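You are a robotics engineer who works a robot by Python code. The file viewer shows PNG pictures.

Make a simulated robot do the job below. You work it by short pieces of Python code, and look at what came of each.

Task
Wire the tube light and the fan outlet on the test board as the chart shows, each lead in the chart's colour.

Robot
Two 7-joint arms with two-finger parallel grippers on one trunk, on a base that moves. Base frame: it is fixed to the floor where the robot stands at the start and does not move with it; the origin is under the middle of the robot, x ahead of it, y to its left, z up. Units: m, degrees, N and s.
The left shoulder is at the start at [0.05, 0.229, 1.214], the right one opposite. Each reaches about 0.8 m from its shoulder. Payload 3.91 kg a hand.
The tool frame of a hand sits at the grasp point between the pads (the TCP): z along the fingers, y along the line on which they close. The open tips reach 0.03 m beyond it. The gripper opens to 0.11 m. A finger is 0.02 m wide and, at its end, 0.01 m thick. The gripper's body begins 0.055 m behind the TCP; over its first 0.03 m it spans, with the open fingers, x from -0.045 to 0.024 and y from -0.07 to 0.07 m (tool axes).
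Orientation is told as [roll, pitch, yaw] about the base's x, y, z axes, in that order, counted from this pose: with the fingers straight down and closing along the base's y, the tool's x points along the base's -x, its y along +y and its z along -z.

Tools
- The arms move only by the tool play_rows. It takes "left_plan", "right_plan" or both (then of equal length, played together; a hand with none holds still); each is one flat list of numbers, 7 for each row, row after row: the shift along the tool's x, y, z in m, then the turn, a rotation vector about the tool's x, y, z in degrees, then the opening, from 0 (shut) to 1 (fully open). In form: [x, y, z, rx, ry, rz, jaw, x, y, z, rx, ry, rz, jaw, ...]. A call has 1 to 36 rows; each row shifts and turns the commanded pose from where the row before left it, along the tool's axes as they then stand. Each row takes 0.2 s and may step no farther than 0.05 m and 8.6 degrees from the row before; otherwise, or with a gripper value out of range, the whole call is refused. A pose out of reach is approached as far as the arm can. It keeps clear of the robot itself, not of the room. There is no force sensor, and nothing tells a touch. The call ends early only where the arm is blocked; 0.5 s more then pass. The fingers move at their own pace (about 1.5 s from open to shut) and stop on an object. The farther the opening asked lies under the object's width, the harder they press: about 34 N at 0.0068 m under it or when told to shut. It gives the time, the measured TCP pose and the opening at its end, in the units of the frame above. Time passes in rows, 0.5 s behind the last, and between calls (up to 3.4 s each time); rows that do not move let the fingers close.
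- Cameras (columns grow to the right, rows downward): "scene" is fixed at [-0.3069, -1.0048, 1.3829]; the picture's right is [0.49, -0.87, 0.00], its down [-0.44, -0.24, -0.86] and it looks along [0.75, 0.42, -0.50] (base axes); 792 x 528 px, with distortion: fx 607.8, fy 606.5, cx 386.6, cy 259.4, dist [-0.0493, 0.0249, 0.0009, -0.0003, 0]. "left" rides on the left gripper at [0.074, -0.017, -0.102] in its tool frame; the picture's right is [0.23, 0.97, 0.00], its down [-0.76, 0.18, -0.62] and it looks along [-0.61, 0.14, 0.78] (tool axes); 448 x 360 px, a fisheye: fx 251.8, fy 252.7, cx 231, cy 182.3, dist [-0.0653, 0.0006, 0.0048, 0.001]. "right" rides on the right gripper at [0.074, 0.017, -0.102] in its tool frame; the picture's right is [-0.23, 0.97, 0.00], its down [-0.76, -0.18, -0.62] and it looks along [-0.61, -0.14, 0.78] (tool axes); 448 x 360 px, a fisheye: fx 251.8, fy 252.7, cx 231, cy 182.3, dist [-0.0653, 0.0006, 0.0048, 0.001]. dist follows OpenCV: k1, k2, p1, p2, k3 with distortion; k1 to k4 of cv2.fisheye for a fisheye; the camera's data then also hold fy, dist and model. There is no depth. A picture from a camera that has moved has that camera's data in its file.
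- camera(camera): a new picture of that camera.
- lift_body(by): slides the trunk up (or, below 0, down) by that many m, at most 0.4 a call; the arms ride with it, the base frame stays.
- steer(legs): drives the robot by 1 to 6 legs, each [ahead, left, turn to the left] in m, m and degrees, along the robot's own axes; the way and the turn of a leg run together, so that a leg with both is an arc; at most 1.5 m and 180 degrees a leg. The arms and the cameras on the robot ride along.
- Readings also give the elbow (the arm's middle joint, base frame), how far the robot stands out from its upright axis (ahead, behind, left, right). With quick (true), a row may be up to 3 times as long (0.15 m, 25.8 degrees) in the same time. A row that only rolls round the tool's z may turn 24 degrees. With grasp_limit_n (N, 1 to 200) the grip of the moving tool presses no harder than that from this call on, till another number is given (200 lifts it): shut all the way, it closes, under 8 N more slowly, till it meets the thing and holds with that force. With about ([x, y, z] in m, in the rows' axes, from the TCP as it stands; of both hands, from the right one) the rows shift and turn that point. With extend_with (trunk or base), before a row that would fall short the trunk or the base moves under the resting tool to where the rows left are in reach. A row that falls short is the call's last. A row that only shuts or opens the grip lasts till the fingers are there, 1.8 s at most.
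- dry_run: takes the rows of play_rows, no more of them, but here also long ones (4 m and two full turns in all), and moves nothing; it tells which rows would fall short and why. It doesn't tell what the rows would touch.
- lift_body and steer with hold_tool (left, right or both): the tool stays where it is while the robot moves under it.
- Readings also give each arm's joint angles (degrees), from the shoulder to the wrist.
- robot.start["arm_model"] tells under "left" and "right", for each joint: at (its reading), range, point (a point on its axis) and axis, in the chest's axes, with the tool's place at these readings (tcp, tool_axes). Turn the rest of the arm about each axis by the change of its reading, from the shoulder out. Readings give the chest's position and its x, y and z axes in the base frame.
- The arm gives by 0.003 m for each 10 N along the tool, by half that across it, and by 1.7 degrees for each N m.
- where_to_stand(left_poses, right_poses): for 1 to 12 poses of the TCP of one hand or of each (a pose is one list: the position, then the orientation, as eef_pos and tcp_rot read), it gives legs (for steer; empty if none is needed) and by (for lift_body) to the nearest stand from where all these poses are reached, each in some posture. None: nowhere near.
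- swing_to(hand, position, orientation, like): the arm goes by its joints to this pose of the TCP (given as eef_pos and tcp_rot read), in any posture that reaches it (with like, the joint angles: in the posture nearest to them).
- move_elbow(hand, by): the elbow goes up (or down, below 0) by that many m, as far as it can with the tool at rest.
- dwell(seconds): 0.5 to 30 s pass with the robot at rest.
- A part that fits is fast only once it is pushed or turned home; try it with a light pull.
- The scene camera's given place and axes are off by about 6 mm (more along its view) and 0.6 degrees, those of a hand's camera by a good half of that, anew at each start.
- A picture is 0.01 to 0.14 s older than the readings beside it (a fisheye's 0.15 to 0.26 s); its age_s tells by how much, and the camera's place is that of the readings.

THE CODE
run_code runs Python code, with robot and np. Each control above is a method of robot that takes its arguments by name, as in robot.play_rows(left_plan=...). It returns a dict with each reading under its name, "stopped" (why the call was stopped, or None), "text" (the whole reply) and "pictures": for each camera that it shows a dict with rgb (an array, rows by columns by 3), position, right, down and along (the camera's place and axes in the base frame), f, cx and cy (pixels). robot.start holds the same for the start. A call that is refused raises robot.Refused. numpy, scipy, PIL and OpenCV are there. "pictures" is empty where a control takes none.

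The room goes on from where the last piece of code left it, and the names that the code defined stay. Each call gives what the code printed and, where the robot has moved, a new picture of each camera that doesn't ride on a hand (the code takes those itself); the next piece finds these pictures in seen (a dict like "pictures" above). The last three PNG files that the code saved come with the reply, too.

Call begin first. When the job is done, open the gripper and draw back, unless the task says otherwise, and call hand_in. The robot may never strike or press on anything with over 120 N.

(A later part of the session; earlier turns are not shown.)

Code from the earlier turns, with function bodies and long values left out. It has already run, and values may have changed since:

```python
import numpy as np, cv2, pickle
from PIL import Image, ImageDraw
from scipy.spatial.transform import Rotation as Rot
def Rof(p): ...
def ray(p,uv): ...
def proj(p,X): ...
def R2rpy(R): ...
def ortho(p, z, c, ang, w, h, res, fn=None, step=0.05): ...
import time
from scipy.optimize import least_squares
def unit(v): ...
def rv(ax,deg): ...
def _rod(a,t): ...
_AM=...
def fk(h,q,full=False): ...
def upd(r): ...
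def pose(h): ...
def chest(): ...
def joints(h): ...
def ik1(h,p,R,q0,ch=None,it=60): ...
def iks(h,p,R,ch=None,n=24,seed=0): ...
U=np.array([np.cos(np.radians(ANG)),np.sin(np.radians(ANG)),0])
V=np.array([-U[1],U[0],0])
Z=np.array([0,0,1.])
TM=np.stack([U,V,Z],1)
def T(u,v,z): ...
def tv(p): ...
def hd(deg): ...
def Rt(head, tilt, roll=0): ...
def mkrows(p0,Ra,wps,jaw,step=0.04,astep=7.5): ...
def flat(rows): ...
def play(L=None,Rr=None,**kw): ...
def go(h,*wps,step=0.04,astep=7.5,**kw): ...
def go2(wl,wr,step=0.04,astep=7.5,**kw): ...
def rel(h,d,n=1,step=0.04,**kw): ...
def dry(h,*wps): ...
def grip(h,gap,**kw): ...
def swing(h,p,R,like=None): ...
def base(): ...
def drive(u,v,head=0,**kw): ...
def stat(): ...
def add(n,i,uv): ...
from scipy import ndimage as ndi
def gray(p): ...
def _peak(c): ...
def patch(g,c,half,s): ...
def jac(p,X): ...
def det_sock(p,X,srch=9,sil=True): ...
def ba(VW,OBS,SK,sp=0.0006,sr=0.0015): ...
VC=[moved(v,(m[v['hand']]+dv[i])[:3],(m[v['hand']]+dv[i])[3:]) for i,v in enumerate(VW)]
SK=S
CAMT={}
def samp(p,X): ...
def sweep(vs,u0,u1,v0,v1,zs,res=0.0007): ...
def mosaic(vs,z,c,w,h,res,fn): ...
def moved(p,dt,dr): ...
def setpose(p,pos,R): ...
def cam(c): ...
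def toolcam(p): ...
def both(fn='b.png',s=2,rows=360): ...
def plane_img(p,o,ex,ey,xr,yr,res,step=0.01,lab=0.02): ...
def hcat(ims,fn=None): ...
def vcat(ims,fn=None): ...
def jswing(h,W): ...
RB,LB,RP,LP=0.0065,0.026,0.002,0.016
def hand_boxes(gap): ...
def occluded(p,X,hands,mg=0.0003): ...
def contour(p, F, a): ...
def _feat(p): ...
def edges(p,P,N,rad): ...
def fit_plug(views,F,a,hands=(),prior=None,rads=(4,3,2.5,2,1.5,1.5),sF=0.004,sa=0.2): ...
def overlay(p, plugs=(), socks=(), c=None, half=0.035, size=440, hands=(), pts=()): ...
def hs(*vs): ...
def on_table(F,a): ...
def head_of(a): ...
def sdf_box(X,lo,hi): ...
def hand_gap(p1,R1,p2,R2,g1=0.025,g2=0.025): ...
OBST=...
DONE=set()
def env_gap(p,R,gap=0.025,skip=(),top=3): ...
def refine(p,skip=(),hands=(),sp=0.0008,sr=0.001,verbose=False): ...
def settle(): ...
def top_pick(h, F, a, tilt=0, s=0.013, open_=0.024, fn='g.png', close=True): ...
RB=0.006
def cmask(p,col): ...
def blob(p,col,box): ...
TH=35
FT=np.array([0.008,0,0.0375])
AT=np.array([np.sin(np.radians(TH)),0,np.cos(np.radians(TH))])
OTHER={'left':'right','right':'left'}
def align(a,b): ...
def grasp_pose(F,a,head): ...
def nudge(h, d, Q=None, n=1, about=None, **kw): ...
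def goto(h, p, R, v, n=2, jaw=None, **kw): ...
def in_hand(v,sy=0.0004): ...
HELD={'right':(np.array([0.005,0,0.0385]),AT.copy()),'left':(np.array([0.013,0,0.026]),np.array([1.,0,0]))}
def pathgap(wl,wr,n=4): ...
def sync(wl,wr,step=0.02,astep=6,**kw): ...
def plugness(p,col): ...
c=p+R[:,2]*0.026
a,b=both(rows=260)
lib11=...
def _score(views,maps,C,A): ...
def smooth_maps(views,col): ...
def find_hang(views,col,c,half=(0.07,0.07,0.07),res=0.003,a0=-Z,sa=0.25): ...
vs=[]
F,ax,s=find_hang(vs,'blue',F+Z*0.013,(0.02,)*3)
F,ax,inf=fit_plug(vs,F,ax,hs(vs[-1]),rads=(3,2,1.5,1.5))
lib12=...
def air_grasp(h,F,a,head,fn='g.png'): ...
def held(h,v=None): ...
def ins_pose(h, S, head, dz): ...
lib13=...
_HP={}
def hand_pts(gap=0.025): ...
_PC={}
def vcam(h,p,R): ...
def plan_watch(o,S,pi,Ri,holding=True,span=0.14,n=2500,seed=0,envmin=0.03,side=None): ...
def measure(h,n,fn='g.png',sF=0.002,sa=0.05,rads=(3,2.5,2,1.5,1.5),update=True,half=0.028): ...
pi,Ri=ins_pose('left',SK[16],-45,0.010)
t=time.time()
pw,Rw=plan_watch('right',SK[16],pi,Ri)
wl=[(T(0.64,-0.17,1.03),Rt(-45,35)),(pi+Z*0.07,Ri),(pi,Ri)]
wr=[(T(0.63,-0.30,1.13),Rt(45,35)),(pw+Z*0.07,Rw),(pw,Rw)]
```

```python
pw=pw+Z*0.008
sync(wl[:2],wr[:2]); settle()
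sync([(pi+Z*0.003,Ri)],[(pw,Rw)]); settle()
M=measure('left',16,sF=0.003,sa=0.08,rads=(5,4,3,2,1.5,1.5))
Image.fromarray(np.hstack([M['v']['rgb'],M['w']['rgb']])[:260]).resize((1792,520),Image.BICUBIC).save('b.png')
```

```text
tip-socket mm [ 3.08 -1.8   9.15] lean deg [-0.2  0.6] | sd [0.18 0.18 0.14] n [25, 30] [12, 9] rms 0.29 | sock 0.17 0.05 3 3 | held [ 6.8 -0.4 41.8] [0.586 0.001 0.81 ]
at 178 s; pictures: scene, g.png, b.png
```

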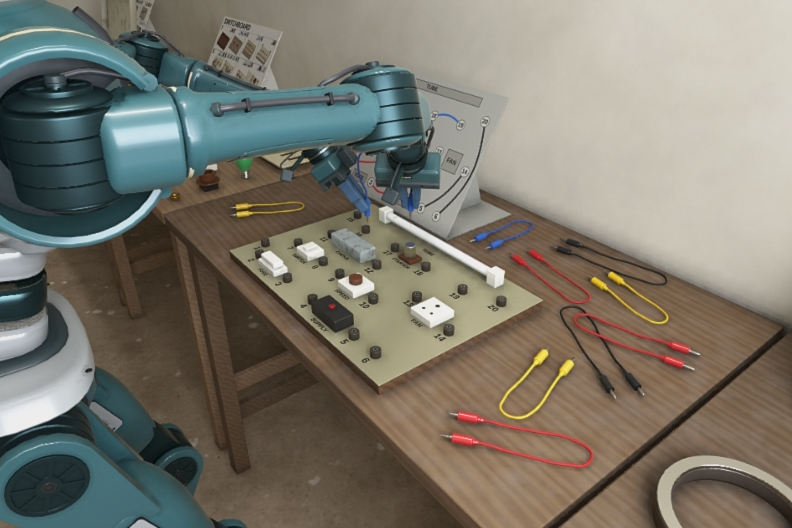

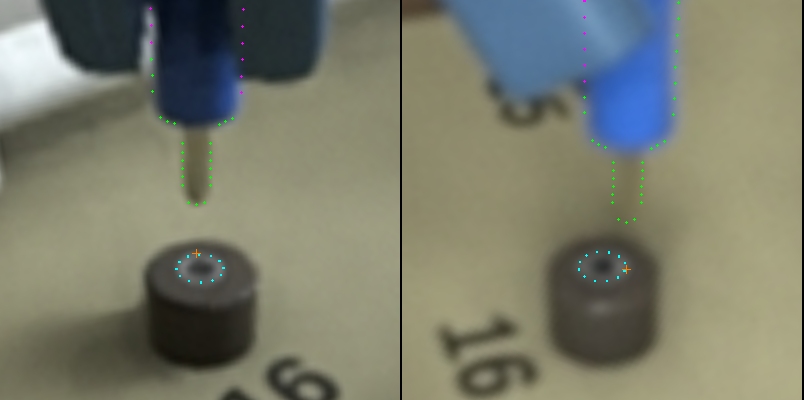

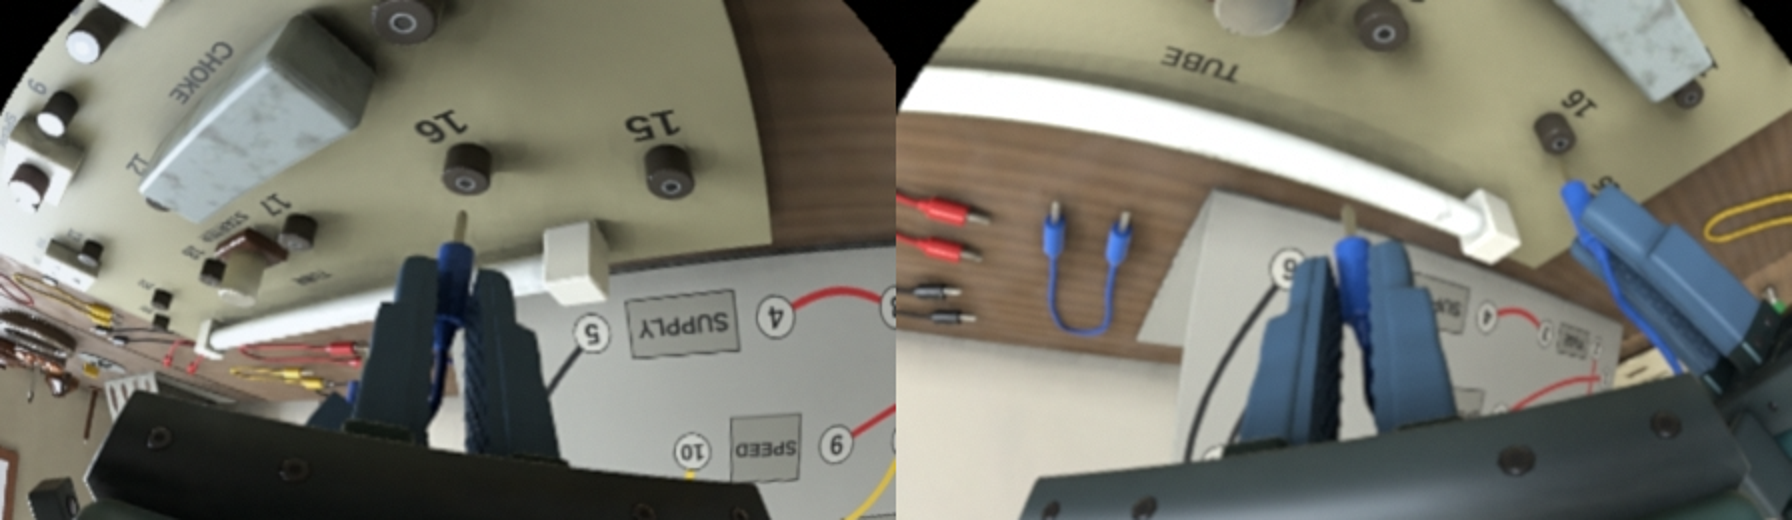

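```python
lib14=r'''
def centre(h,n,M,dz,lean=True):
    d=SK[n]+Z*dz-M['tip']; Q=align(M['a'],-Z) if lean and np.degrees(np.arccos(-M['a'][2]))>1.2 else None
    if Q is not None: nudge(h,d,Q,n=2,about=pose(h)[0]+M['tip']-M['v']['tcp'])
    else: nudge(h,d,n=2)
    settle()
'''
open('lib.py','a').write(lib14); exec(lib14)
centre('left',16,M,0.005); M1=measure('left',16,None)
centre('left',16,M1,0.003); M2=measure('left',16,None)
centre('left',16,M2,0.002); M=measure('left',16,None)
vcat([hcat(M1['ims']+M2['ims']),hcat(M['ims'])],'g.png');
```

```text
tip-socket mm [-0.64  1.41  5.22] lean deg [-3.8  3.3] | sd [0.22 0.21 0.13] n [27, 28] [14, 5] rms 0.34 | sock 0.17 0.11 3 3 | held [ 7.1 -0.4 42.2] [ 0.648 -0.007  0.762]
tip-socket mm [-1.33  0.19  2.81] lean deg [-0.2  0.4] | sd [0.21 0.2  0.14] n [27, 25] [14, 2] rms 0.36 | sock 0.19 0.1 3 3 | held [ 7.2 -0.5 41.9] [ 0.65  -0.003  0.76 ]
tip-socket mm [-2.13  0.8   1.77] lean deg [-4.3  4.3] | sd [0.18 0.18 0.11] n [28, 30] [14, 6] rms 0.40 | sock 0.2 0.1 3 3 | held [ 7.8 -0.6 41.8] [ 0.723 -0.005  0.691]
at 182 s; pictures: scene, g.png
```

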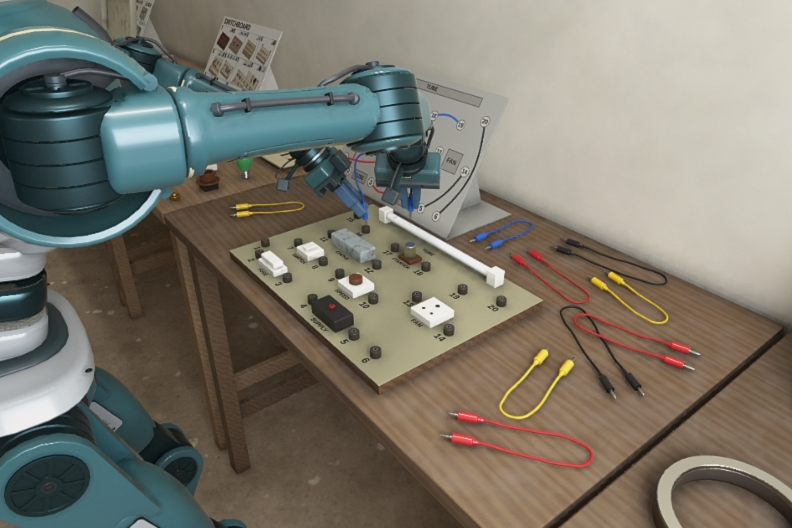

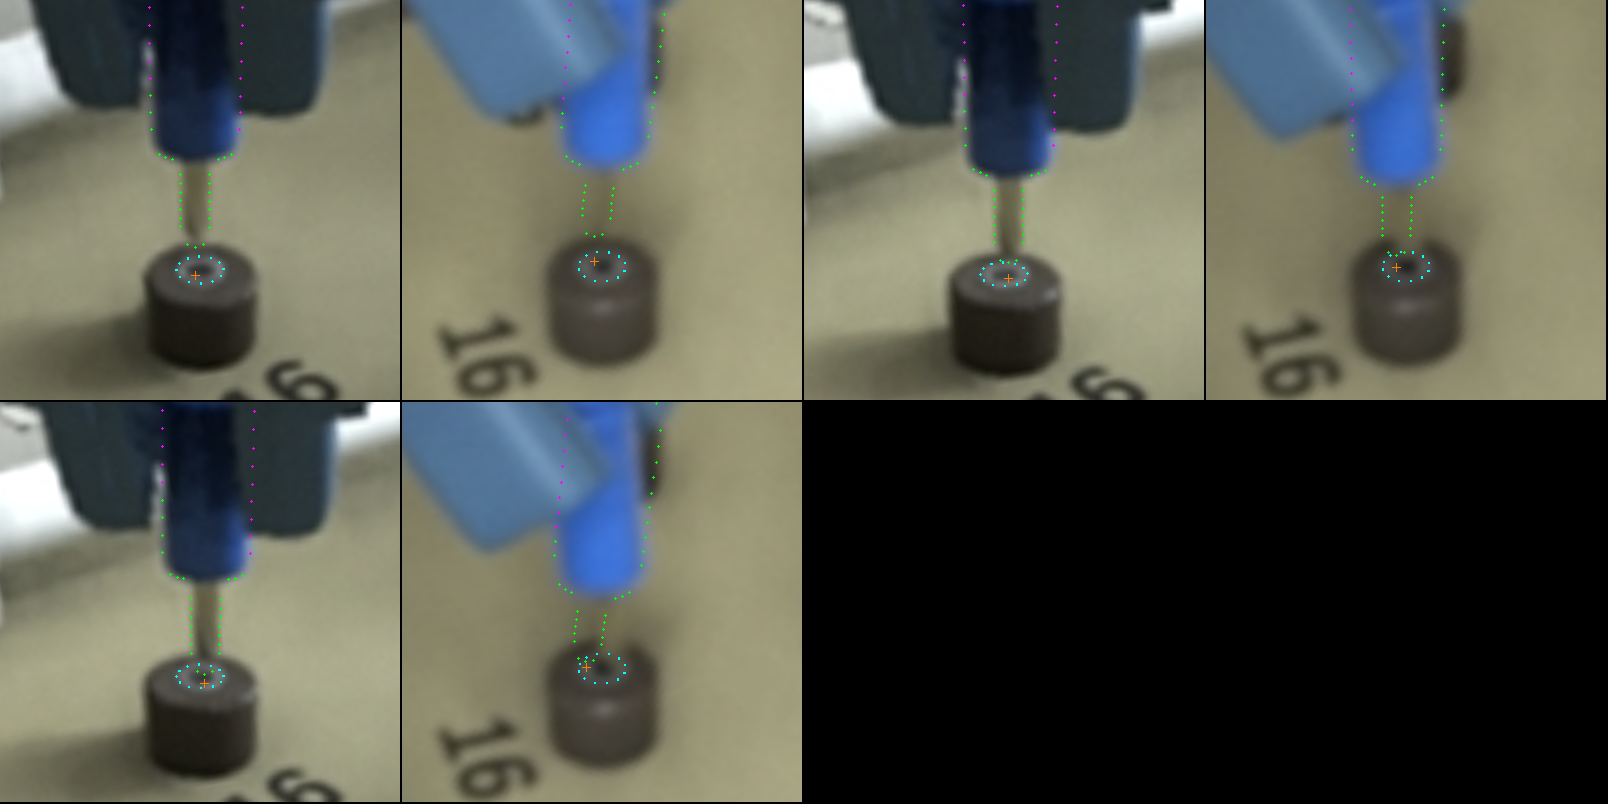

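```python
lib15=r'''
COL='blue'
def _cfeat(p):
    k='_c'+COL
    if k not in p:
        f=p['rgb'].astype(np.float32); r,g,b=f[...,0],f[...,1],f[...,2]
        p[k]={'blue':b-r,'red':r-g,'yellow':(r+g)/2-b,'black':-np.sqrt(f.mean(2))*20}[COL].astype(np.float32)
    return p[k]
def _prof(f,c,n,rad):
    t=np.c_[-n[:,1],n[:,0]]; k=np.arange(-rad-.5,rad+.51,0.25); pr=0
    for o in(-.7,0,.7):
        G=(c[:,None]+n[:,None]*k[None,:,None]+t[:,None]*o).astype(np.float32)
        pr=pr+cv2.remap(f,G[...,0],G[...,1],cv2.INTER_CUBIC)/3
    return pr[:,:-4]-pr[:,4:],k[2:-2]
def _pk(g,kk,rad):
    g=ndi.gaussian_filter1d(g,1.5,axis=1,mode='nearest')
    sc=g*np.exp(-.5*(kk/(rad*1.2))**2); j=sc.argmax(1); i=np.arange(len(j))
    for it in range(4):
        j=np.clip(j,1,len(kk)-2); j=j+(g[i,j+1]>g[i,j]).astype(int)-((g[i,j-1]>g[i,j])&(g[i,j+1]<=g[i,j])).astype(int)
    ok=(j>0)&(j<len(kk)-1); j=np.clip(j,1,len(kk)-2)
    den=g[i,j-1]-2*g[i,j]+g[i,j+1]; off=np.clip(np.where(den<-1e-6,.5*(g[i,j-1]-g[i,j+1])/np.minimum(den,-1e-6),0),-1,1)
    return kk[j]+.25*off,g[i,j]*ok
def edges(p,P,N,rad,K):
    c=proj(p,P); n=proj(p,P+N*1e-4)-c; n/=np.linalg.norm(n,axis=1)[:,None]
    g,kk=_prof(_cfeat(p),c,n,rad); d,s=_pk(g,kk,rad); w=np.clip((s-3)/14,0,1)
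    if '_L' not in p: p['_L']=np.log(p['rgb'].astype(np.float32).mean(2)+12)
    pin=np.where(K==1)[0]; tip=np.where(K==4)[0]; w[pin]=0; w[tip]=0
    if len(pin)>=2:
        g,kk=_prof(p['_L'],c[pin],n[pin],rad); m=len(pin)//2; best=np.zeros(m)
        for sg in(1,-1):
            dd,ss=_pk(sg*g,kk,rad); q=np.minimum(ss[:m],ss[m:])*(np.abs(dd[:m]+dd[m:])<1.3); up=q>best; best=np.maximum(best,q)
            for o in(0,m): d[pin[o:o+m][up]]=dd[o:o+m][up]
        w[pin]=np.tile(np.clip((best-0.015)/0.06,0,1),2)
    H,W=p['rgb'].shape[:2]
    w*=(c[:,0]>3)&(c[:,0]<W-4)&(c[:,1]>3)&(c[:,1]<H-4)
    return c+n*d[:,None],n,w
def fit_plug(views,F,a,hands=(),prior=None,rads=(4,3,2.5,2,1.5,1.5),sF=0.004,sa=0.2,free=0.0,a0=None):
    # views may carry 'hands' (their own occluders); free: px of free image shift per view
    F0=np.array(F);F=F0.copy();a=unit(a);a0=a.copy() if a0 is None else a0
    for rad in rads:
        D=[]
        for k,p in enumerate(views):
            P,N,K=contour(p,F,a); E,n,w=edges(p,P,N,max(rad,2*free),K); w=w*~occluded(p,P,p.get('hands',hands),0.0008); D.append((p,P,E,n,w,K))
        b1=unit(np.cross(a,[.3,.5,.8])); b2=np.cross(a,b1); nv=len(views)
        def mk(x):
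            Q=Rot.from_rotvec(x[3]*b1+x[4]*b2).as_matrix(); return F+x[:3],Q@a,Q
        def f(x):
            F1,a1,Q=mk(x); r=[]
            for k,(p,P,E,n,w,K) in enumerate(D):
                y=x[5+4*k:9+4*k]; grow=np.where((K==1)|(K==4),y[0],y[1])*0.25
                r.append((((proj(p,(P-F)@Q.T+F1)+y[2:]*free-E)*n).sum(1)+grow)*w/0.35)
            r+=[(F1-F0)/sF,(a1-a0)/sa,x[5:]]
            if prior: r.append(prior(F1,a1))
            return np.concatenate(r)
        s=least_squares(f,np.zeros(5+4*nv),x_scale=np.r_[[1e-3]*3,.03,.03,[1]*4*nv],loss='soft_l1',f_scale=1.0,max_nfev=15)
        F,a,_=mk(s.x)
    C=np.linalg.inv(s.jac.T@s.jac); Jt=np.c_[np.eye(3),LP*np.cross(b1,a),LP*np.cross(b2,a)]
    info=dict(n=[int((d[4]>.3).sum()) for d in D],npin=[int(((d[4]>.3)&(d[5]==1)).sum()) for d in D],sd=(np.sqrt(np.diag(TM.T@Jt@C[:5,:5]@Jt.T@TM))*1000).round(2),sa=round(float(np.degrees(np.sqrt(np.linalg.eigvalsh(C[3:5,3:5]).max()))),2),rms=round(float(np.sqrt(np.mean(s.fun[np.abs(s.fun)>1e-6]**2))*.35),2))
    return F,a,info
def into(p,v,H):
    # view p expressed in the tool frame of view v
    q=dict(p); q['position']=(p['position']-v['tcp'])@v['R']; q['right'],q['down'],q['along']=(v['R'].T@Rof(p)).T
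    q['hands']=[((t-v['tcp'])@v['R'],v['R'].T@R,g) for t,R,g in H]; return q
def ang(a): return round(float(np.degrees(np.arctan2(a[0],a[2]))),1)
'''
open('lib.py','a').write(lib15); exec(lib15)
pool=[]
F0=np.array([0.0068,-0.0004,0.0418])
for m_ in (M1,M2,M):
    H=hs(m_['v'],m_['w']); vv=[into(m_[k],m_['v'],H) for k in 'vw']; pool+=vv
    F,a_,inf=fit_plug(vv,F0,AT,rads=(3,2,1.5,1.5),sa=0.1); print(F*1000,a_,ang(a_),inf)
F,a_,inf=fit_plug(pool,F0,AT,rads=(3,2,1.5,1.5),sa=0.1,free=0.3); print(F*1000,a_,ang(a_),inf)
```

```text
[ 6.492  -0.4199 41.7374] [0.565  0.0119 0.825 ] 34.4 {'n': [19, 16], 'npin': [12, 0], 'sd': array([0.38, 0.17, 0.3 ]), 'sa': 1.1, 'rms': 0.2}
[ 6.5283 -0.4418 41.6762] [0.564  0.0131 0.8257] 34.3 {'n': [19, 20], 'npin': [12, 2], 'sd': array([0.32, 0.16, 0.25]), 'sa': 0.98, 'rms': 0.18}
[ 6.5302 -0.4443 41.7346] [0.5674 0.0136 0.8234] 34.6 {'n': [19, 20], 'npin': [12, 2], 'sd': array([0.27, 0.15, 0.23]), 'sa': 0.89, 'rms': 0.2}
[ 6.5242 -0.4289 41.738 ] [0.565  0.0126 0.825 ] 34.4 {'n': [19, 16, 19, 20, 19, 20], 'npin': [12, 0, 12, 2, 12, 2], 'sd': array([0.22, 0.15, 0.2 ]), 'sa': 0.57, 'rms': 0.19}
at 182 s; pictures: none, as the robot has not moved
```

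```python
lib16=r'''
POOL={'left':[],'right':[]}
def measure(h,n,fn='g.png',first=False,update=True,half=0.028):
    o=OTHER[h]; v=cam(h); w=cam(o); H=hs(v,w)
    v=refine(v,hands=H); w=refine(w,hands=H); H=hs(v,w)
    vv=[into(v,v,H),into(w,v,H)]; F,a=HELD[h]
    def pr(F,a): return np.array([F[1]/0.001,a[1]/0.015])
    if first:
        POOL[h]=[]; F,a,inf=fit_plug(vv,F,a,prior=pr,rads=(7,6,5,4,3,2),sF=0.004,sa=0.1)
    if update:
        POOL[h]=POOL[h][-6:]+vv; F,a,inf=fit_plug(POOL[h],F,a,prior=pr,rads=(3,2,1.5),sF=0.004,sa=0.1,free=0.3 if len(POOL[h])>2 else 0); HELD[h]=(F,a)
        Ft,at,inf=fit_plug(vv,F,a,rads=(2,1.5),sF=0.0007,sa=0.004)
    else: Ft,at,inf=fit_plug(vv,F,a,prior=pr,rads=(5,4,3,2,1.5),sF=0.003,sa=0.05)
    F=v['tcp']+v['R']@Ft; a=v['R']@at; tip=F+a*LP; e=tip-SK[n]
    print('tip-sock',(tv(e)*1000).round(2),'lean',np.degrees(tv(a)[:2]).round(1),'| n',inf['n'],inf['npin'],'rms',inf['rms'],'| sock',v['socks'].get(n),w['socks'].get(n),len(v['socks']),len(w['socks']),'| held',(Ft*1000).round(1),ang(at))
    c=SK[n]+Z*0.012; foot=np.array([tip[0],tip[1],SK[n][2]])
    ims=[overlay(x,[(F,a)],[SK[n]],c=c,half=half,hands=H,size=360,pts=[foot]) for x in(v,w)]
    if fn: hcat(ims,fn)
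    return dict(F=F,a=a,tip=tip,e=e,v=v,w=w,ims=ims,inf=inf,Ft=Ft,at=at)
'''
open('lib.py','a').write(lib16); exec(lib16)
HELD['left']=(F,a_); POOL['left']=pool
M=measure('left',16,None)
centre('left',16,M,0.004); M1=measure('left',16,None)
centre('left',16,M1,0.003); M2=measure('left',16,None)
centre('left',16,M2,0.002); M=measure('left',16,None)
hcat(M2['ims']+M['ims'],'g.png');
```

```text
tip-sock [ 1.1  -1.86  2.48] lean [ 4.6 -3.3] | n [20, 20] [12, 2] rms 0.21 | sock 0.21 0.08 3 3 | held [ 6.6 -0.4 41.8] 34.6
tip-sock [0.01 0.12 4.86] lean [0.2 0.2] | n [19, 16] [12, 0] rms 0.18 | sock 0.12 0.1 3 3 | held [ 6.5 -0.5 41.6] 34.6
tip-sock [ 0.71 -0.2   2.54] lean [0.  0.2] | n [19, 16] [12, 0] rms 0.2 | sock 0.27 0.14 3 3 | held [ 6.6 -0.4 41.7] 34.8
tip-sock [ 0.8  -0.17  2.69] lean [0.1 0.2] | n [19, 16] [12, 0] rms 0.2 | sock 0.26 0.13 3 3 | held [ 6.6 -0.4 41.7] 34.7
at 186 s; pictures: scene, g.png
```

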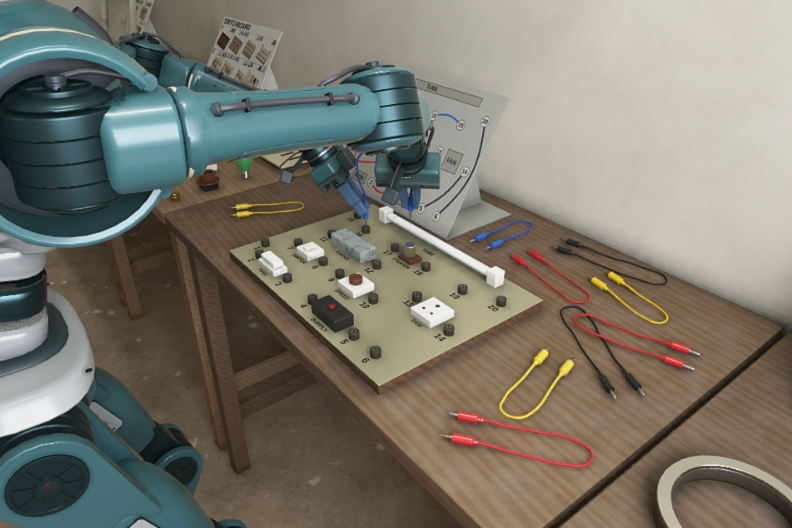

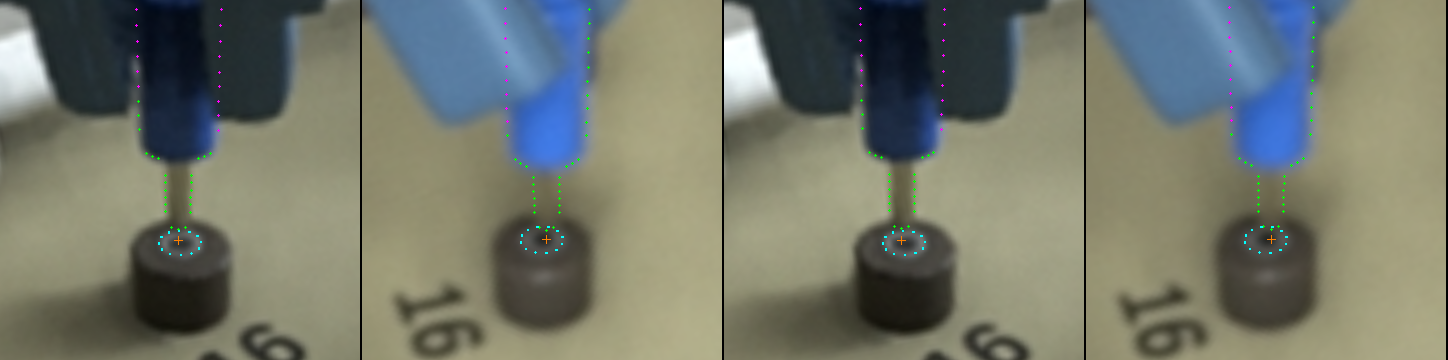

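```python
def redo(h,n,M,dz,up=0.008):
    d=SK[n]+Z*dz-M['tip']; p,R=pose(h)
    go(h,(p+d+Z*up,None,None,2),(p+d,None,None,3)); settle()
for k in range(4):
    redo('left',16,M,0.0035); M=measure('left',16)
    if np.linalg.norm(M['e'][:2])<0.0003: break
```

```text
tip-sock [0.15 0.4  2.51] lean [0.1 0.2] | n [19, 16] [12, 0] rms 0.2 | sock 0.09 0.08 3 3 | held [ 6.6 -0.4 41.7] 34.7
tip-sock [-0.71 -0.92  4.83] lean [ 0.1 -0.1] | n [20, 16] [12, 0] rms 0.2 | sock 0.08 0.11 3 3 | held [ 6.6 -0.4 41.7] 34.5
tip-sock [-0.44  0.28  2.94] lean [ 0.4 -0. ] | n [19, 18] [12, 2] rms 0.19 | sock 0.24 0.11 3 3 | held [ 6.5 -0.4 41.6] 34.5
tip-sock [ 0.11 -0.14  1.92] lean [0.2 0. ] | n [19, 16] [12, 0] rms 0.2 | sock 0.13 0.1 3 3 | held [ 6.6 -0.4 41.6] 34.6
at 193 s; pictures: scene, g.png
```

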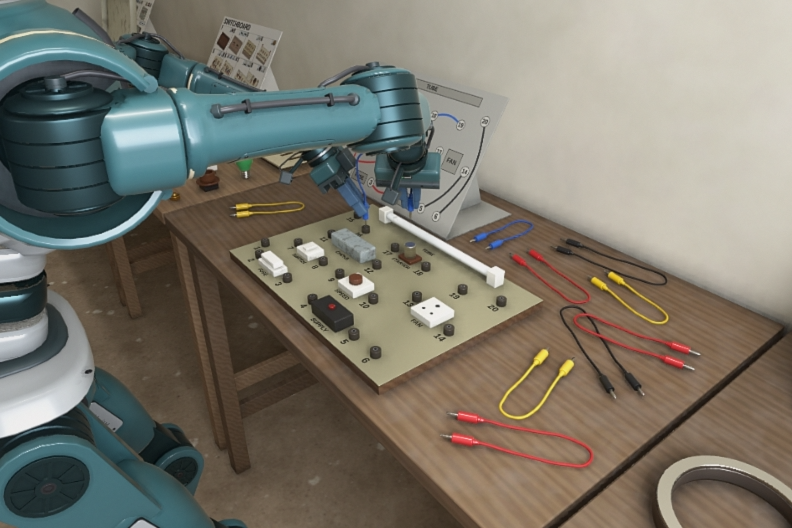

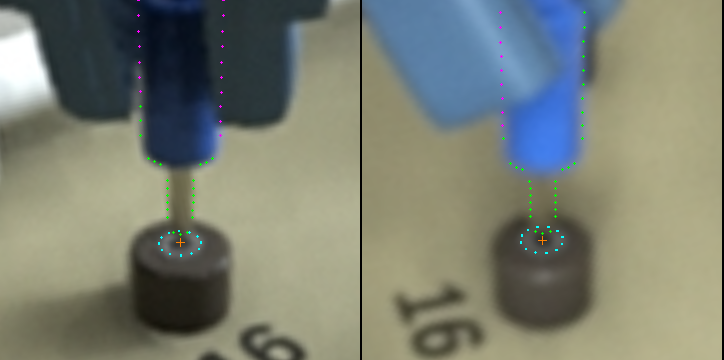

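```python
nudge('left',-Z*0.006,n=4); settle()
DONE.add(16)
M=measure('left',16,update=False)
```

```text
tip-sock [-0.05  0.06 -3.15] lean [0.1 0.4] | n [15, 20] [8, 4] rms 0.19 | sock None None 2 2 | held [ 6.6 -0.4 41.8] 34.8
at 195 s; pictures: scene, g.png
```

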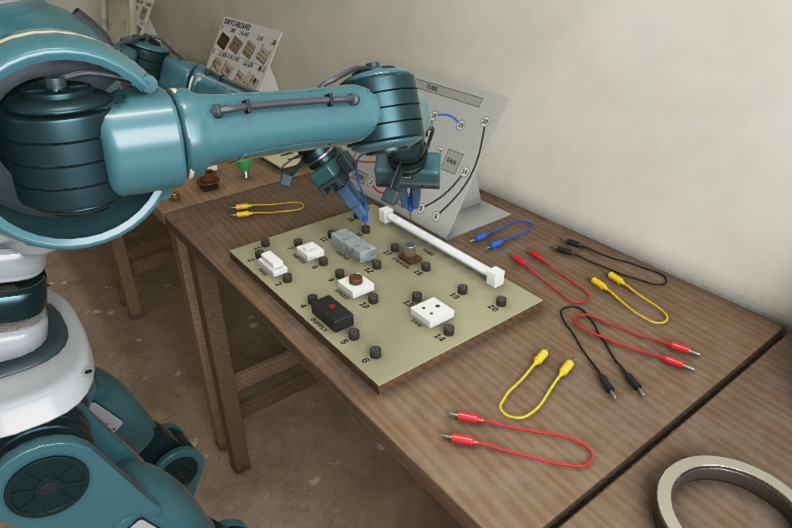

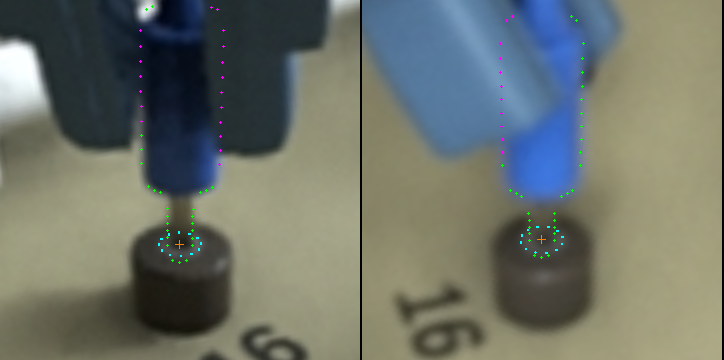

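```python
nudge('left',-Z*0.007,n=5); settle(); M1=measure('left',16,None,update=False)
nudge('left',-Z*0.005,n=4); settle(); M=measure('left',16,None,update=False)
hcat(M1['ims']+M['ims'],'g.png');
```

```text
tip-sock [-0.13 -0.59 -9.13] lean [ 0.  -0.8] | n [8, 16] [0, 0] rms 0.13 | sock None None 2 2 | held [ 6.4 -0.6 41.8] 34.2
tip-sock [ -0.04  -0.45 -10.77] lean [ 0.3 -0.5] | n [8, 17] [0, 0] rms 0.2 | sock None None 2 2 | held [ 6.5 -0.6 41.9] 34.2
at 198 s; pictures: scene, g.png
```

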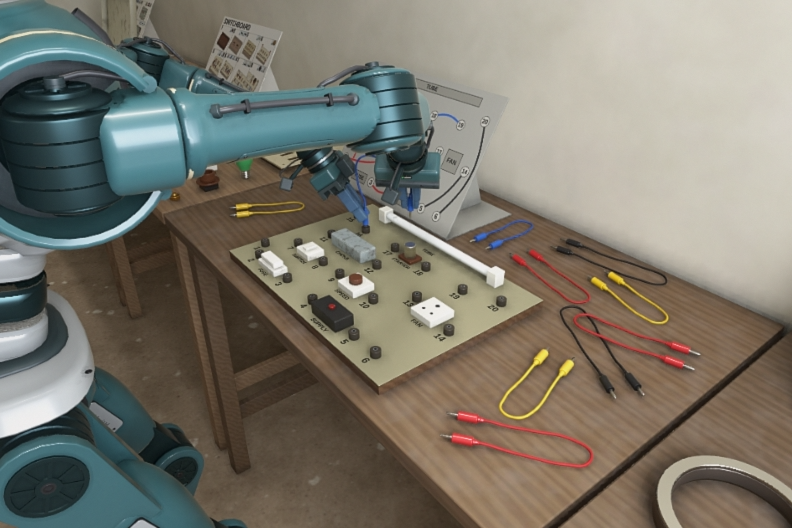

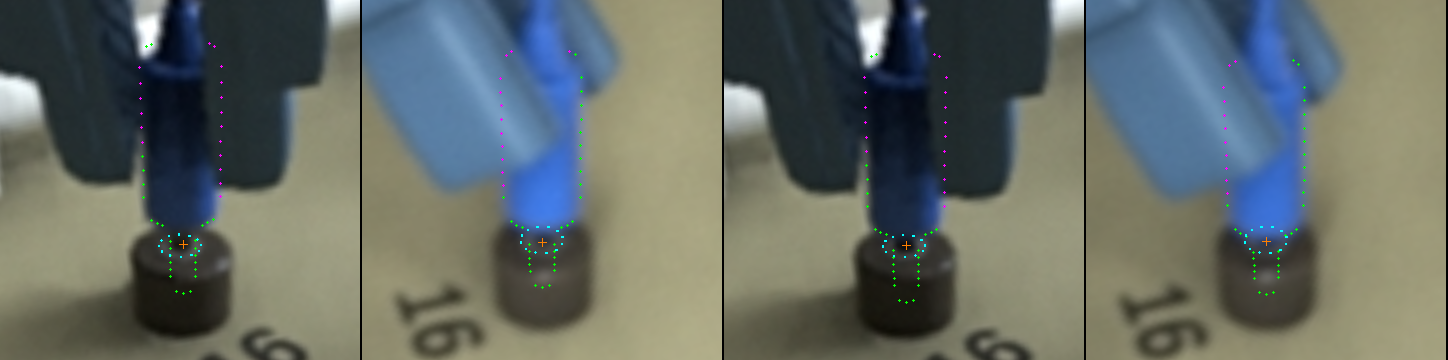

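```python
nudge('left',-Z*0.004,n=4); settle(); M1=measure('left',16,None,update=False)
hcat(M1['ims'],'g.png');
```

```text
tip-sock [ -0.    -0.44 -14.6 ] lean [ 0.3 -0.9] | n [7, 18] [0, 2] rms 0.1 | sock None None 2 2 | held [ 6.6 -0.5 41.8] 34.2
at 200 s; pictures: scene, g.png
```

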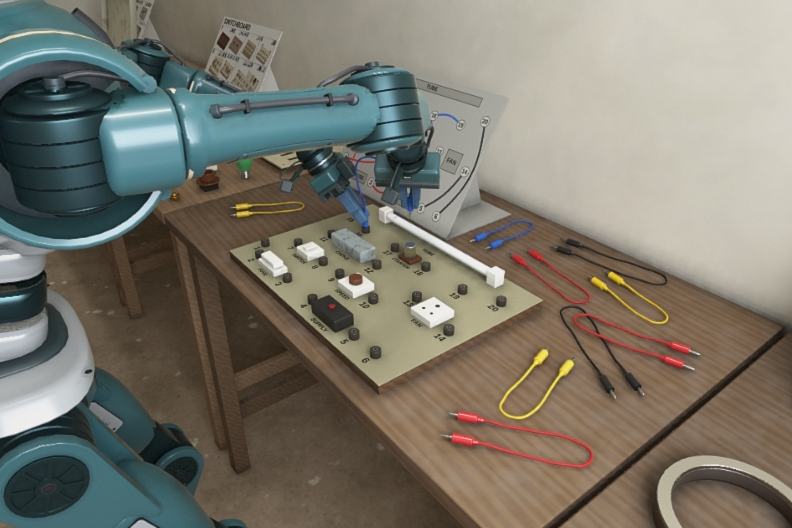

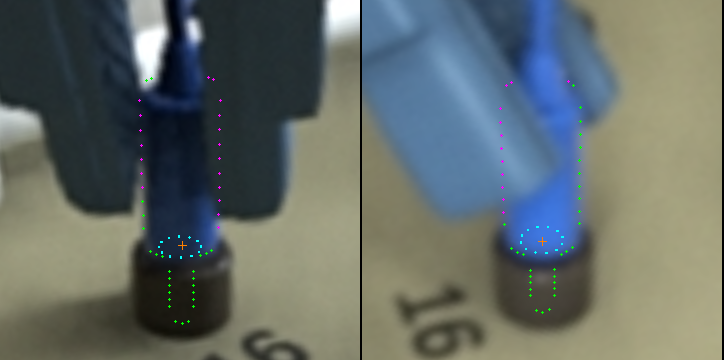

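```python
nudge('left',-Z*0.003,n=3); settle(); M1=measure('left',16,None,update=False)
nudge('left',-Z*0.0015,n=2); settle(); M=measure('left',16,None,update=False)
hcat(M1['ims']+M['ims'],'g.png');
```

```text
tip-sock [  0.42  -0.37 -16.27] lean [ 1.  -1.2] | n [6, 17] [0, 2] rms 0.1 | sock None None 2 2 | held [ 6.7 -0.2 41.8] 33.5
tip-sock [  0.26  -0.48 -16.24] lean [ 0.7 -1.2] | n [7, 19] [0, 4] rms 0.12 | sock None None 2 2 | held [ 6.7 -0.3 41.7] 33.7
at 202 s; pictures: scene, g.png
```

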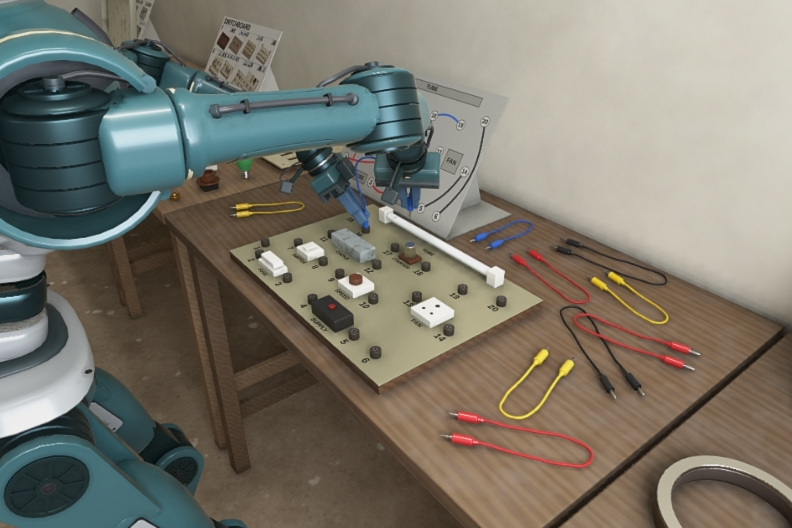

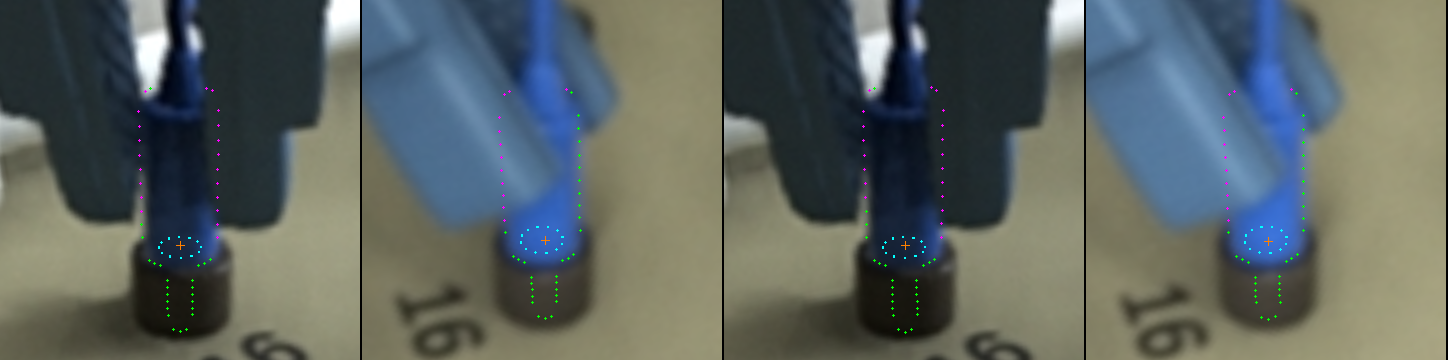

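```python
for d in (0.003,0.003,0.002):
    nudge('left',Z*d,n=2); settle(); M=measure('left',16,update=False)
    if M['e'][2]>-0.0158: break
```

```text
tip-sock [  0.12  -0.48 -16.17] lean [ 0.5 -1. ] | n [9, 17] [2, 2] rms 0.13 | sock None None 2 2 | held [ 6.7 -0.4 41.7] 33.9
tip-sock [  0.08  -0.12 -16.2 ] lean [ 0.3 -0.6] | n [6, 16] [0, 2] rms 0.09 | sock None None 2 2 | held [ 6.9 -0.2 41.6] 34.3
tip-sock [  0.02   0.05 -16.21] lean [ 0.  -0.1] | n [8, 17] [2, 2] rms 0.13 | sock None None 2 2 | held [ 7.  -0.1 41.7] 34.7
at 205 s; pictures: scene, g.png
```

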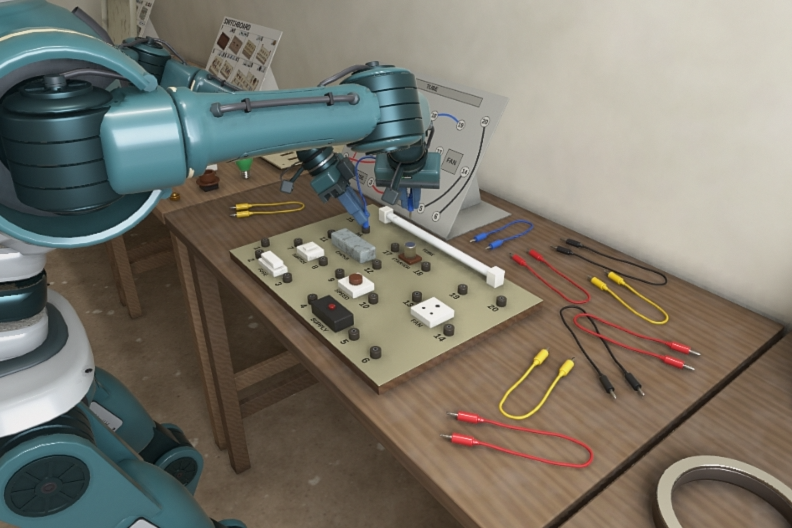

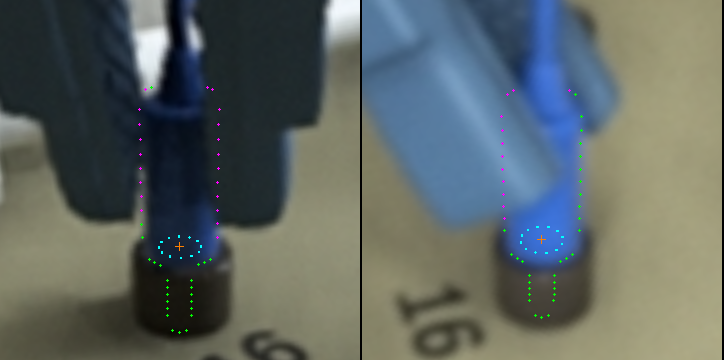

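```python
nudge('left',Z*0.0018,n=2); settle(); M=measure('left',16,None,update=False)
nudge('left',-Z*0.008,n=3); nudge('left',Z*0.0055,n=2); settle(); M=measure('left',16,None,update=False)
print(grip('left',0.022))
p,R=pose('left')
go('left',(p-R[:,2]*0.04,R,None,4),(p-R[:,2]*0.06-hd(-45)*0.03,R,None,2)); settle()
a,b=both(rows=260)
H=hs(a,b); a=refine(a,hands=H);b=refine(b,hands=H)
F,ax,inf=fit_plug([a,b],SK[16],-Z,H); print(tv(F-SK[16])*1000,tv(ax),inf)
```

```text
tip-sock [  0.06   0.07 -16.29] lean [-0.1 -0.3] | n [8, 17] [2, 2] rms 0.1 | sock None None 2 2 | held [ 7.  -0.  41.7] 34.4
tip-sock [  0.16  -0.19 -16.24] lean [ 0.3 -0.7] | n [6, 20] [0, 4] rms 0.11 | sock None None 2 2 | held [ 6.9 -0.1 41.7] 34.2
0.0225
[-0.1527 -0.2275 -0.5994] [-0.004   0.0012 -1.    ] {'n': [30, 34], 'npin': [0, 4], 'sd': array([0.25, 0.36, 0.13]), 'sa': 0.7, 'rms': 0.2}
at 211 s; pictures: scene, b.png
```

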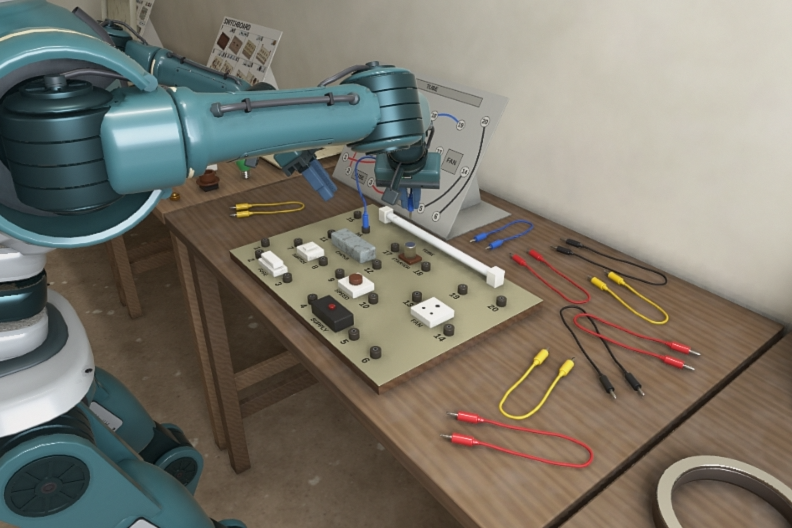

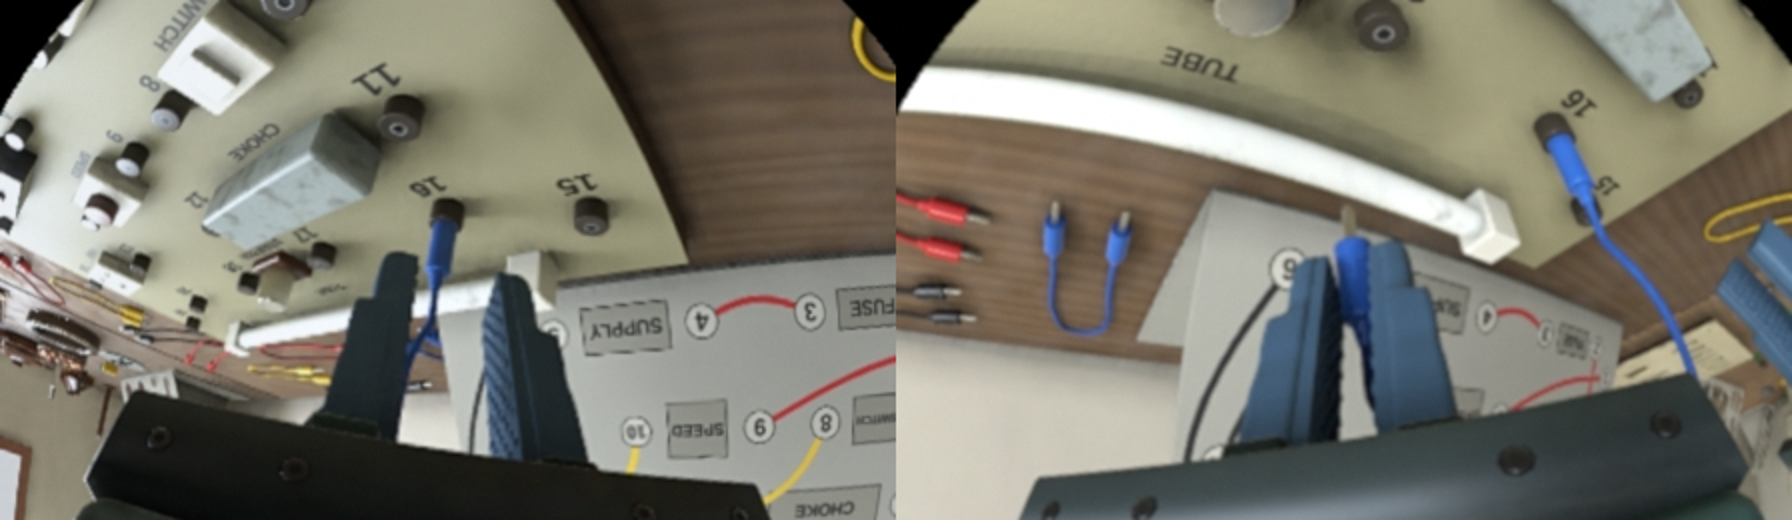

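```python
lib17=r'''
ARCH=[]
def arch_pts(n1,n2,H=0.105):
    A,B=SK[n1],SK[n2]; t=np.linspace(0,np.pi,25); d=B-A
    return (A+B)/2-np.outer(np.cos(t),d/2)+np.outer(0.034+H*np.sin(t)**0.6,Z)
def soft_gap(p,R,gap=0.025,extra=None):
    L=ARCH+([extra] if extra is not None else [])
    if not L: return 1.
    X=(np.concatenate(L)-p)@R; return min(sdf_box(X,*b).min() for b in hand_pts(gap)[1])
def scan_heads(h,n,heads=None):
    sg=1 if h=='right' else -1
    for hh in heads or range(-30,106,15):
        p,R=ins_pose(h,SK[n],sg*hh,-LP); q,e,el=ik1(h,p,R,joints(h)); rng=_AM[h]['rng']
        print(sg*hh,env_gap(p,R,0.02,skip=('board',n),top=2),'soft %.3f'%soft_gap(p,R),'ik',e<1e-3,np.minimum(q-rng[:,0],rng[:,1]-q).min().round())
def plan_watch(o,S,pi,Ri,holding=True,span=0.14,n=3000,seed=0,envmin=0.025,extra=None,softmin=0.015):
    h=OTHER[o]; rs=np.random.RandomState(seed); sg=1 if o=='right' else -1; ci=vcam(h,pi,Ri)['position']; di=unit((S-ci)*[1,1,0]); gap=0.012 if holding else 0.03
    pts=np.array([S,S+Z*0.012,S+Z*0.024]); C=[]
    blk=[arch for arch in ARCH]+([extra] if extra is not None else [])
    for k in range(n):
        head=sg*rs.uniform(-25,100); tilt=rs.uniform(15,42); az=rs.uniform(-180,180); r=rs.uniform(0.05,span if holding else 0.18); z=rs.uniform(0.90 if holding else 0.875,0.98)
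        R=Rt(head,tilt); g=S+hd(az)*r; g[2]=z; p=g-R[:,2]*0.025
        v=vcam(o,p,R); d=S-v['position']; D=np.linalg.norm(d); el=np.degrees(np.arcsin(-d[2]/D))
        if el>50 or el<20: continue
        cs=abs(unit(d*[1,1,0])@di)
        if cs>0.6: continue
        uv=proj(v,pts)
        if uv[:,0].min()<45 or uv[:,0].max()>405 or uv[:,1].min()<25 or np.hypot(uv[:,0]-231,uv[:,1]-182).max()>205: continue
        if occluded(v,pts,[(p,R,gap+0.004)],0.006).any() or occluded(v,pts[:2],[(pi,Ri,0.012)],0.001).any(): continue
        if holding:
            tip=p+R@(FT+AT*0.012)
            if np.linalg.norm(proj(v,pts)-proj(v,tip),axis=1).min()<28: continue
        C.append((D+0.06*cs+0.001*abs(el-33)+0.0002*abs(head-sg*40),p,R,head,tilt,D,el,cs))
    C.sort(key=lambda t:t[0])
    for c in C:
        p,R=c[1:3]; cp=vcam(o,p,R)['position']
        los=np.concatenate([tv(X+np.linspace(0.012,0.15,30)[:,None]*unit(cp-X)) for X in pts])
        if min(sdf_box(los,*b).min() for k,b in OBST.items() if k not in('table','board'))<0.004: continue
        if any(np.hypot(*(los[los[:,2]<0.88,:2]-tv(SK[m])[:2]).T).min()<0.015 for m in DONE if np.linalg.norm(SK[m]-S)>0.01): continue
        if env_gap(p,R,gap)[0][0]<envmin or soft_gap(p,R,gap,extra)<softmin: continue
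        if holding:
            tip=tv(p+R@(FT+AT*0.02))[None]
            if min(sdf_box(tip,*b).min() for b in OBST.values())<0.018: continue
            if any(np.linalg.norm(tip[0,:2]-tv(SK[m])[:2])<0.03 for m in DONE): continue
        if min(hand_gap(p,R,pi,Ri),hand_gap(p,R,pi-Z*0.025,Ri),hand_gap(p,R,pi+Z*0.03,Ri))<0.025: continue
        q,e,el=ik1(o,p,R,joints(o)); rng=_AM[o]['rng']
        if e>1e-3 or np.minimum(q-rng[:,0],rng[:,1]-q).min()<5: continue
        print('watch',tv(p).round(3),'head %.0f tilt %.0f D %.3f el %.0f cos %.2f'%c[3:]); return p,R
    print('no watch pose',len(C))
'''
open('lib.py','a').write(lib17); exec(lib17)
scan_heads('right',17)
```

```text
-30 [(0.0047, 'starter'), (0.0149, 'choke')] soft 1.000 ik True 7.0
-15 [(0.0044, 'starter'), (0.0205, 'choke')] soft 1.000 ik True 13.0
0 [(0.0056, 'starter'), (0.0222, 'choke')] soft 1.000 ik True 17.0
15 [(0.001, 'starter'), (0.0171, 'choke')] soft 1.000 ik True 17.0
30 [(-0.0033, 'starter'), (0.0143, 'choke')] soft 1.000 ik True 18.0
45 [(-0.0033, 'starter'), (0.0134, 'choke')] soft 1.000 ik True 22.0
60 [(-0.0033, 'starter'), (0.0138, 'choke')] soft 1.000 ik True 35.0
75 [(-0.0025, 'starter'), (0.0184, 'choke')] soft 1.000 ik True 36.0
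90 [(0.0013, 'starter'), (0.0222, 'tube')] soft 1.000 ik True 29.0
105 [(-0.0022, 'starter'), (0.0167, 'tube')] soft 1.000 ik False 3.0
at 211 s; pictures: none, as the robot has not moved
```

```python
zs=np.arange(0.825,0.87,0.0005)
print('starter',sweep([4,5,16,19],0.717,0.744,-0.307,-0.28,zs))
print('choke',sweep([2,8,12,16],0.65,0.68,-0.24,-0.17,zs))
print('supply',sweep([1,14,23,25,21],0.508,0.525,-0.375,-0.355,zs))
print('speed',sweep([1,14,21,3],0.581,0.61,-0.329,-0.30,zs))
print('switch',sweep([0,2,8,22,24],0.58,0.61,-0.175,-0.155,zs))
print('fan',sweep([1,3,9,11],0.63,0.665,-0.47,-0.44,zs))
print('fuse',sweep([0,22,24,20],0.503,0.527,-0.20,-0.135,zs))
hcat([plane_img(VC[i],T(0,0,0.857),-V,U,(0.25,0.34),(0.69,0.78),0.0003) for i in (4,5,16,19)],'g.png');
```

```text
starter (np.float64(0.8494999999999973), np.float64(0.5222119636914974))
choke (np.float64(0.8454999999999977), np.float64(0.10042686415074908))
numpy/lib/_function_base_impl.py:3065: RuntimeWarning: invalid value encountered in divide
  c /= stddev[:, None]
numpy/lib/_function_base_impl.py:3066: RuntimeWarning: invalid value encountered in divide
  c /= stddev[None, :]
supply (np.float64(0.825), np.float64(nan))
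speed (np.float64(0.8374999999999986), np.float64(0.6074916311200892))
switch (np.float64(0.8359999999999987), np.float64(0.8438124133186428))
fan (np.float64(0.8324999999999991), np.float64(0.9815112020941301))
fuse (np.float64(0.8404999999999982), np.float64(0.4533743729804722))
at 211 s; pictures: g.png
```

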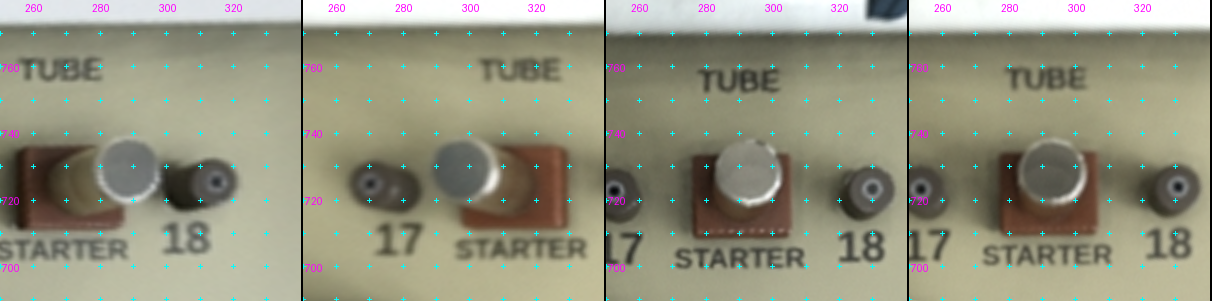

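```python
OBST['starter']=([.72,-.3045,.7],[.742,-.2825,.853])
open('lib.py','a').write("\nOBST['starter']=([.72,-.3045,.7],[.742,-.2825,.853])\n")
scan_heads('right',17,[0,15,25,35,45,60])
pi,Ri=ins_pose('right',SK[17],25,0.012)
pw,Rw=plan_watch('left',SK[17],pi,Ri,holding=False,extra=arch_pts(16,17))
wl=[(pw+Z*0.02,Rw,0.3),(pw,Rw)]
wr=[(pi+Z*0.025,Ri),(pi,Ri)]
print(pathgap(wl,wr)); print(dry('left',*wl),dry('right',*wr)); stat()
```

```text
0 [(0.0131, 'starter'), (0.0222, 'choke')] soft 1.000 ik True 17.0
15 [(0.0079, 'starter'), (0.0171, 'choke')] soft 1.000 ik True 17.0
25 [(0.0038, 'starter'), (0.015, 'choke')] soft 1.000 ik True 17.0
35 [(0.0037, 'starter'), (0.0138, 'choke')] soft 1.000 ik True 18.0
45 [(0.0037, 'starter'), (0.0134, 'choke')] soft 1.000 ik True 22.0
60 [(0.0037, 'starter'), (0.0138, 'choke')] soft 1.000 ik True 35.0
watch [ 0.776 -0.116  0.953] head -39 tilt 40 D 0.259 el 36 cos 0.01
hands 0.043  span max 0.154 env 0.013
every row is in reach every row is in reach
left uvz [ 0.6685 -0.0933  0.9194] z [ 0.4  -0.41 -0.82] x [-0.58  0.58 -0.57] gap 0.0225 q [  78.   52. -100.   98.   77.  -38.    5.] elb [0.39 0.18 1.17]
right uvz [ 0.7651 -0.2481  0.9214] z [ 0.36  0.37 -0.85] x [-0.59 -0.62 -0.52] gap 0.0105 q [  87.    6. -113.   57.   97.  -37.    6.] elb [ 0.5  -0.52  1.19]
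base [ 0.1427 -0.2821  0.3   ] chest z 1.2161 out [0.658, 0.295, 0.528, 0.316] t 210.9
at 211 s; pictures: scene
```

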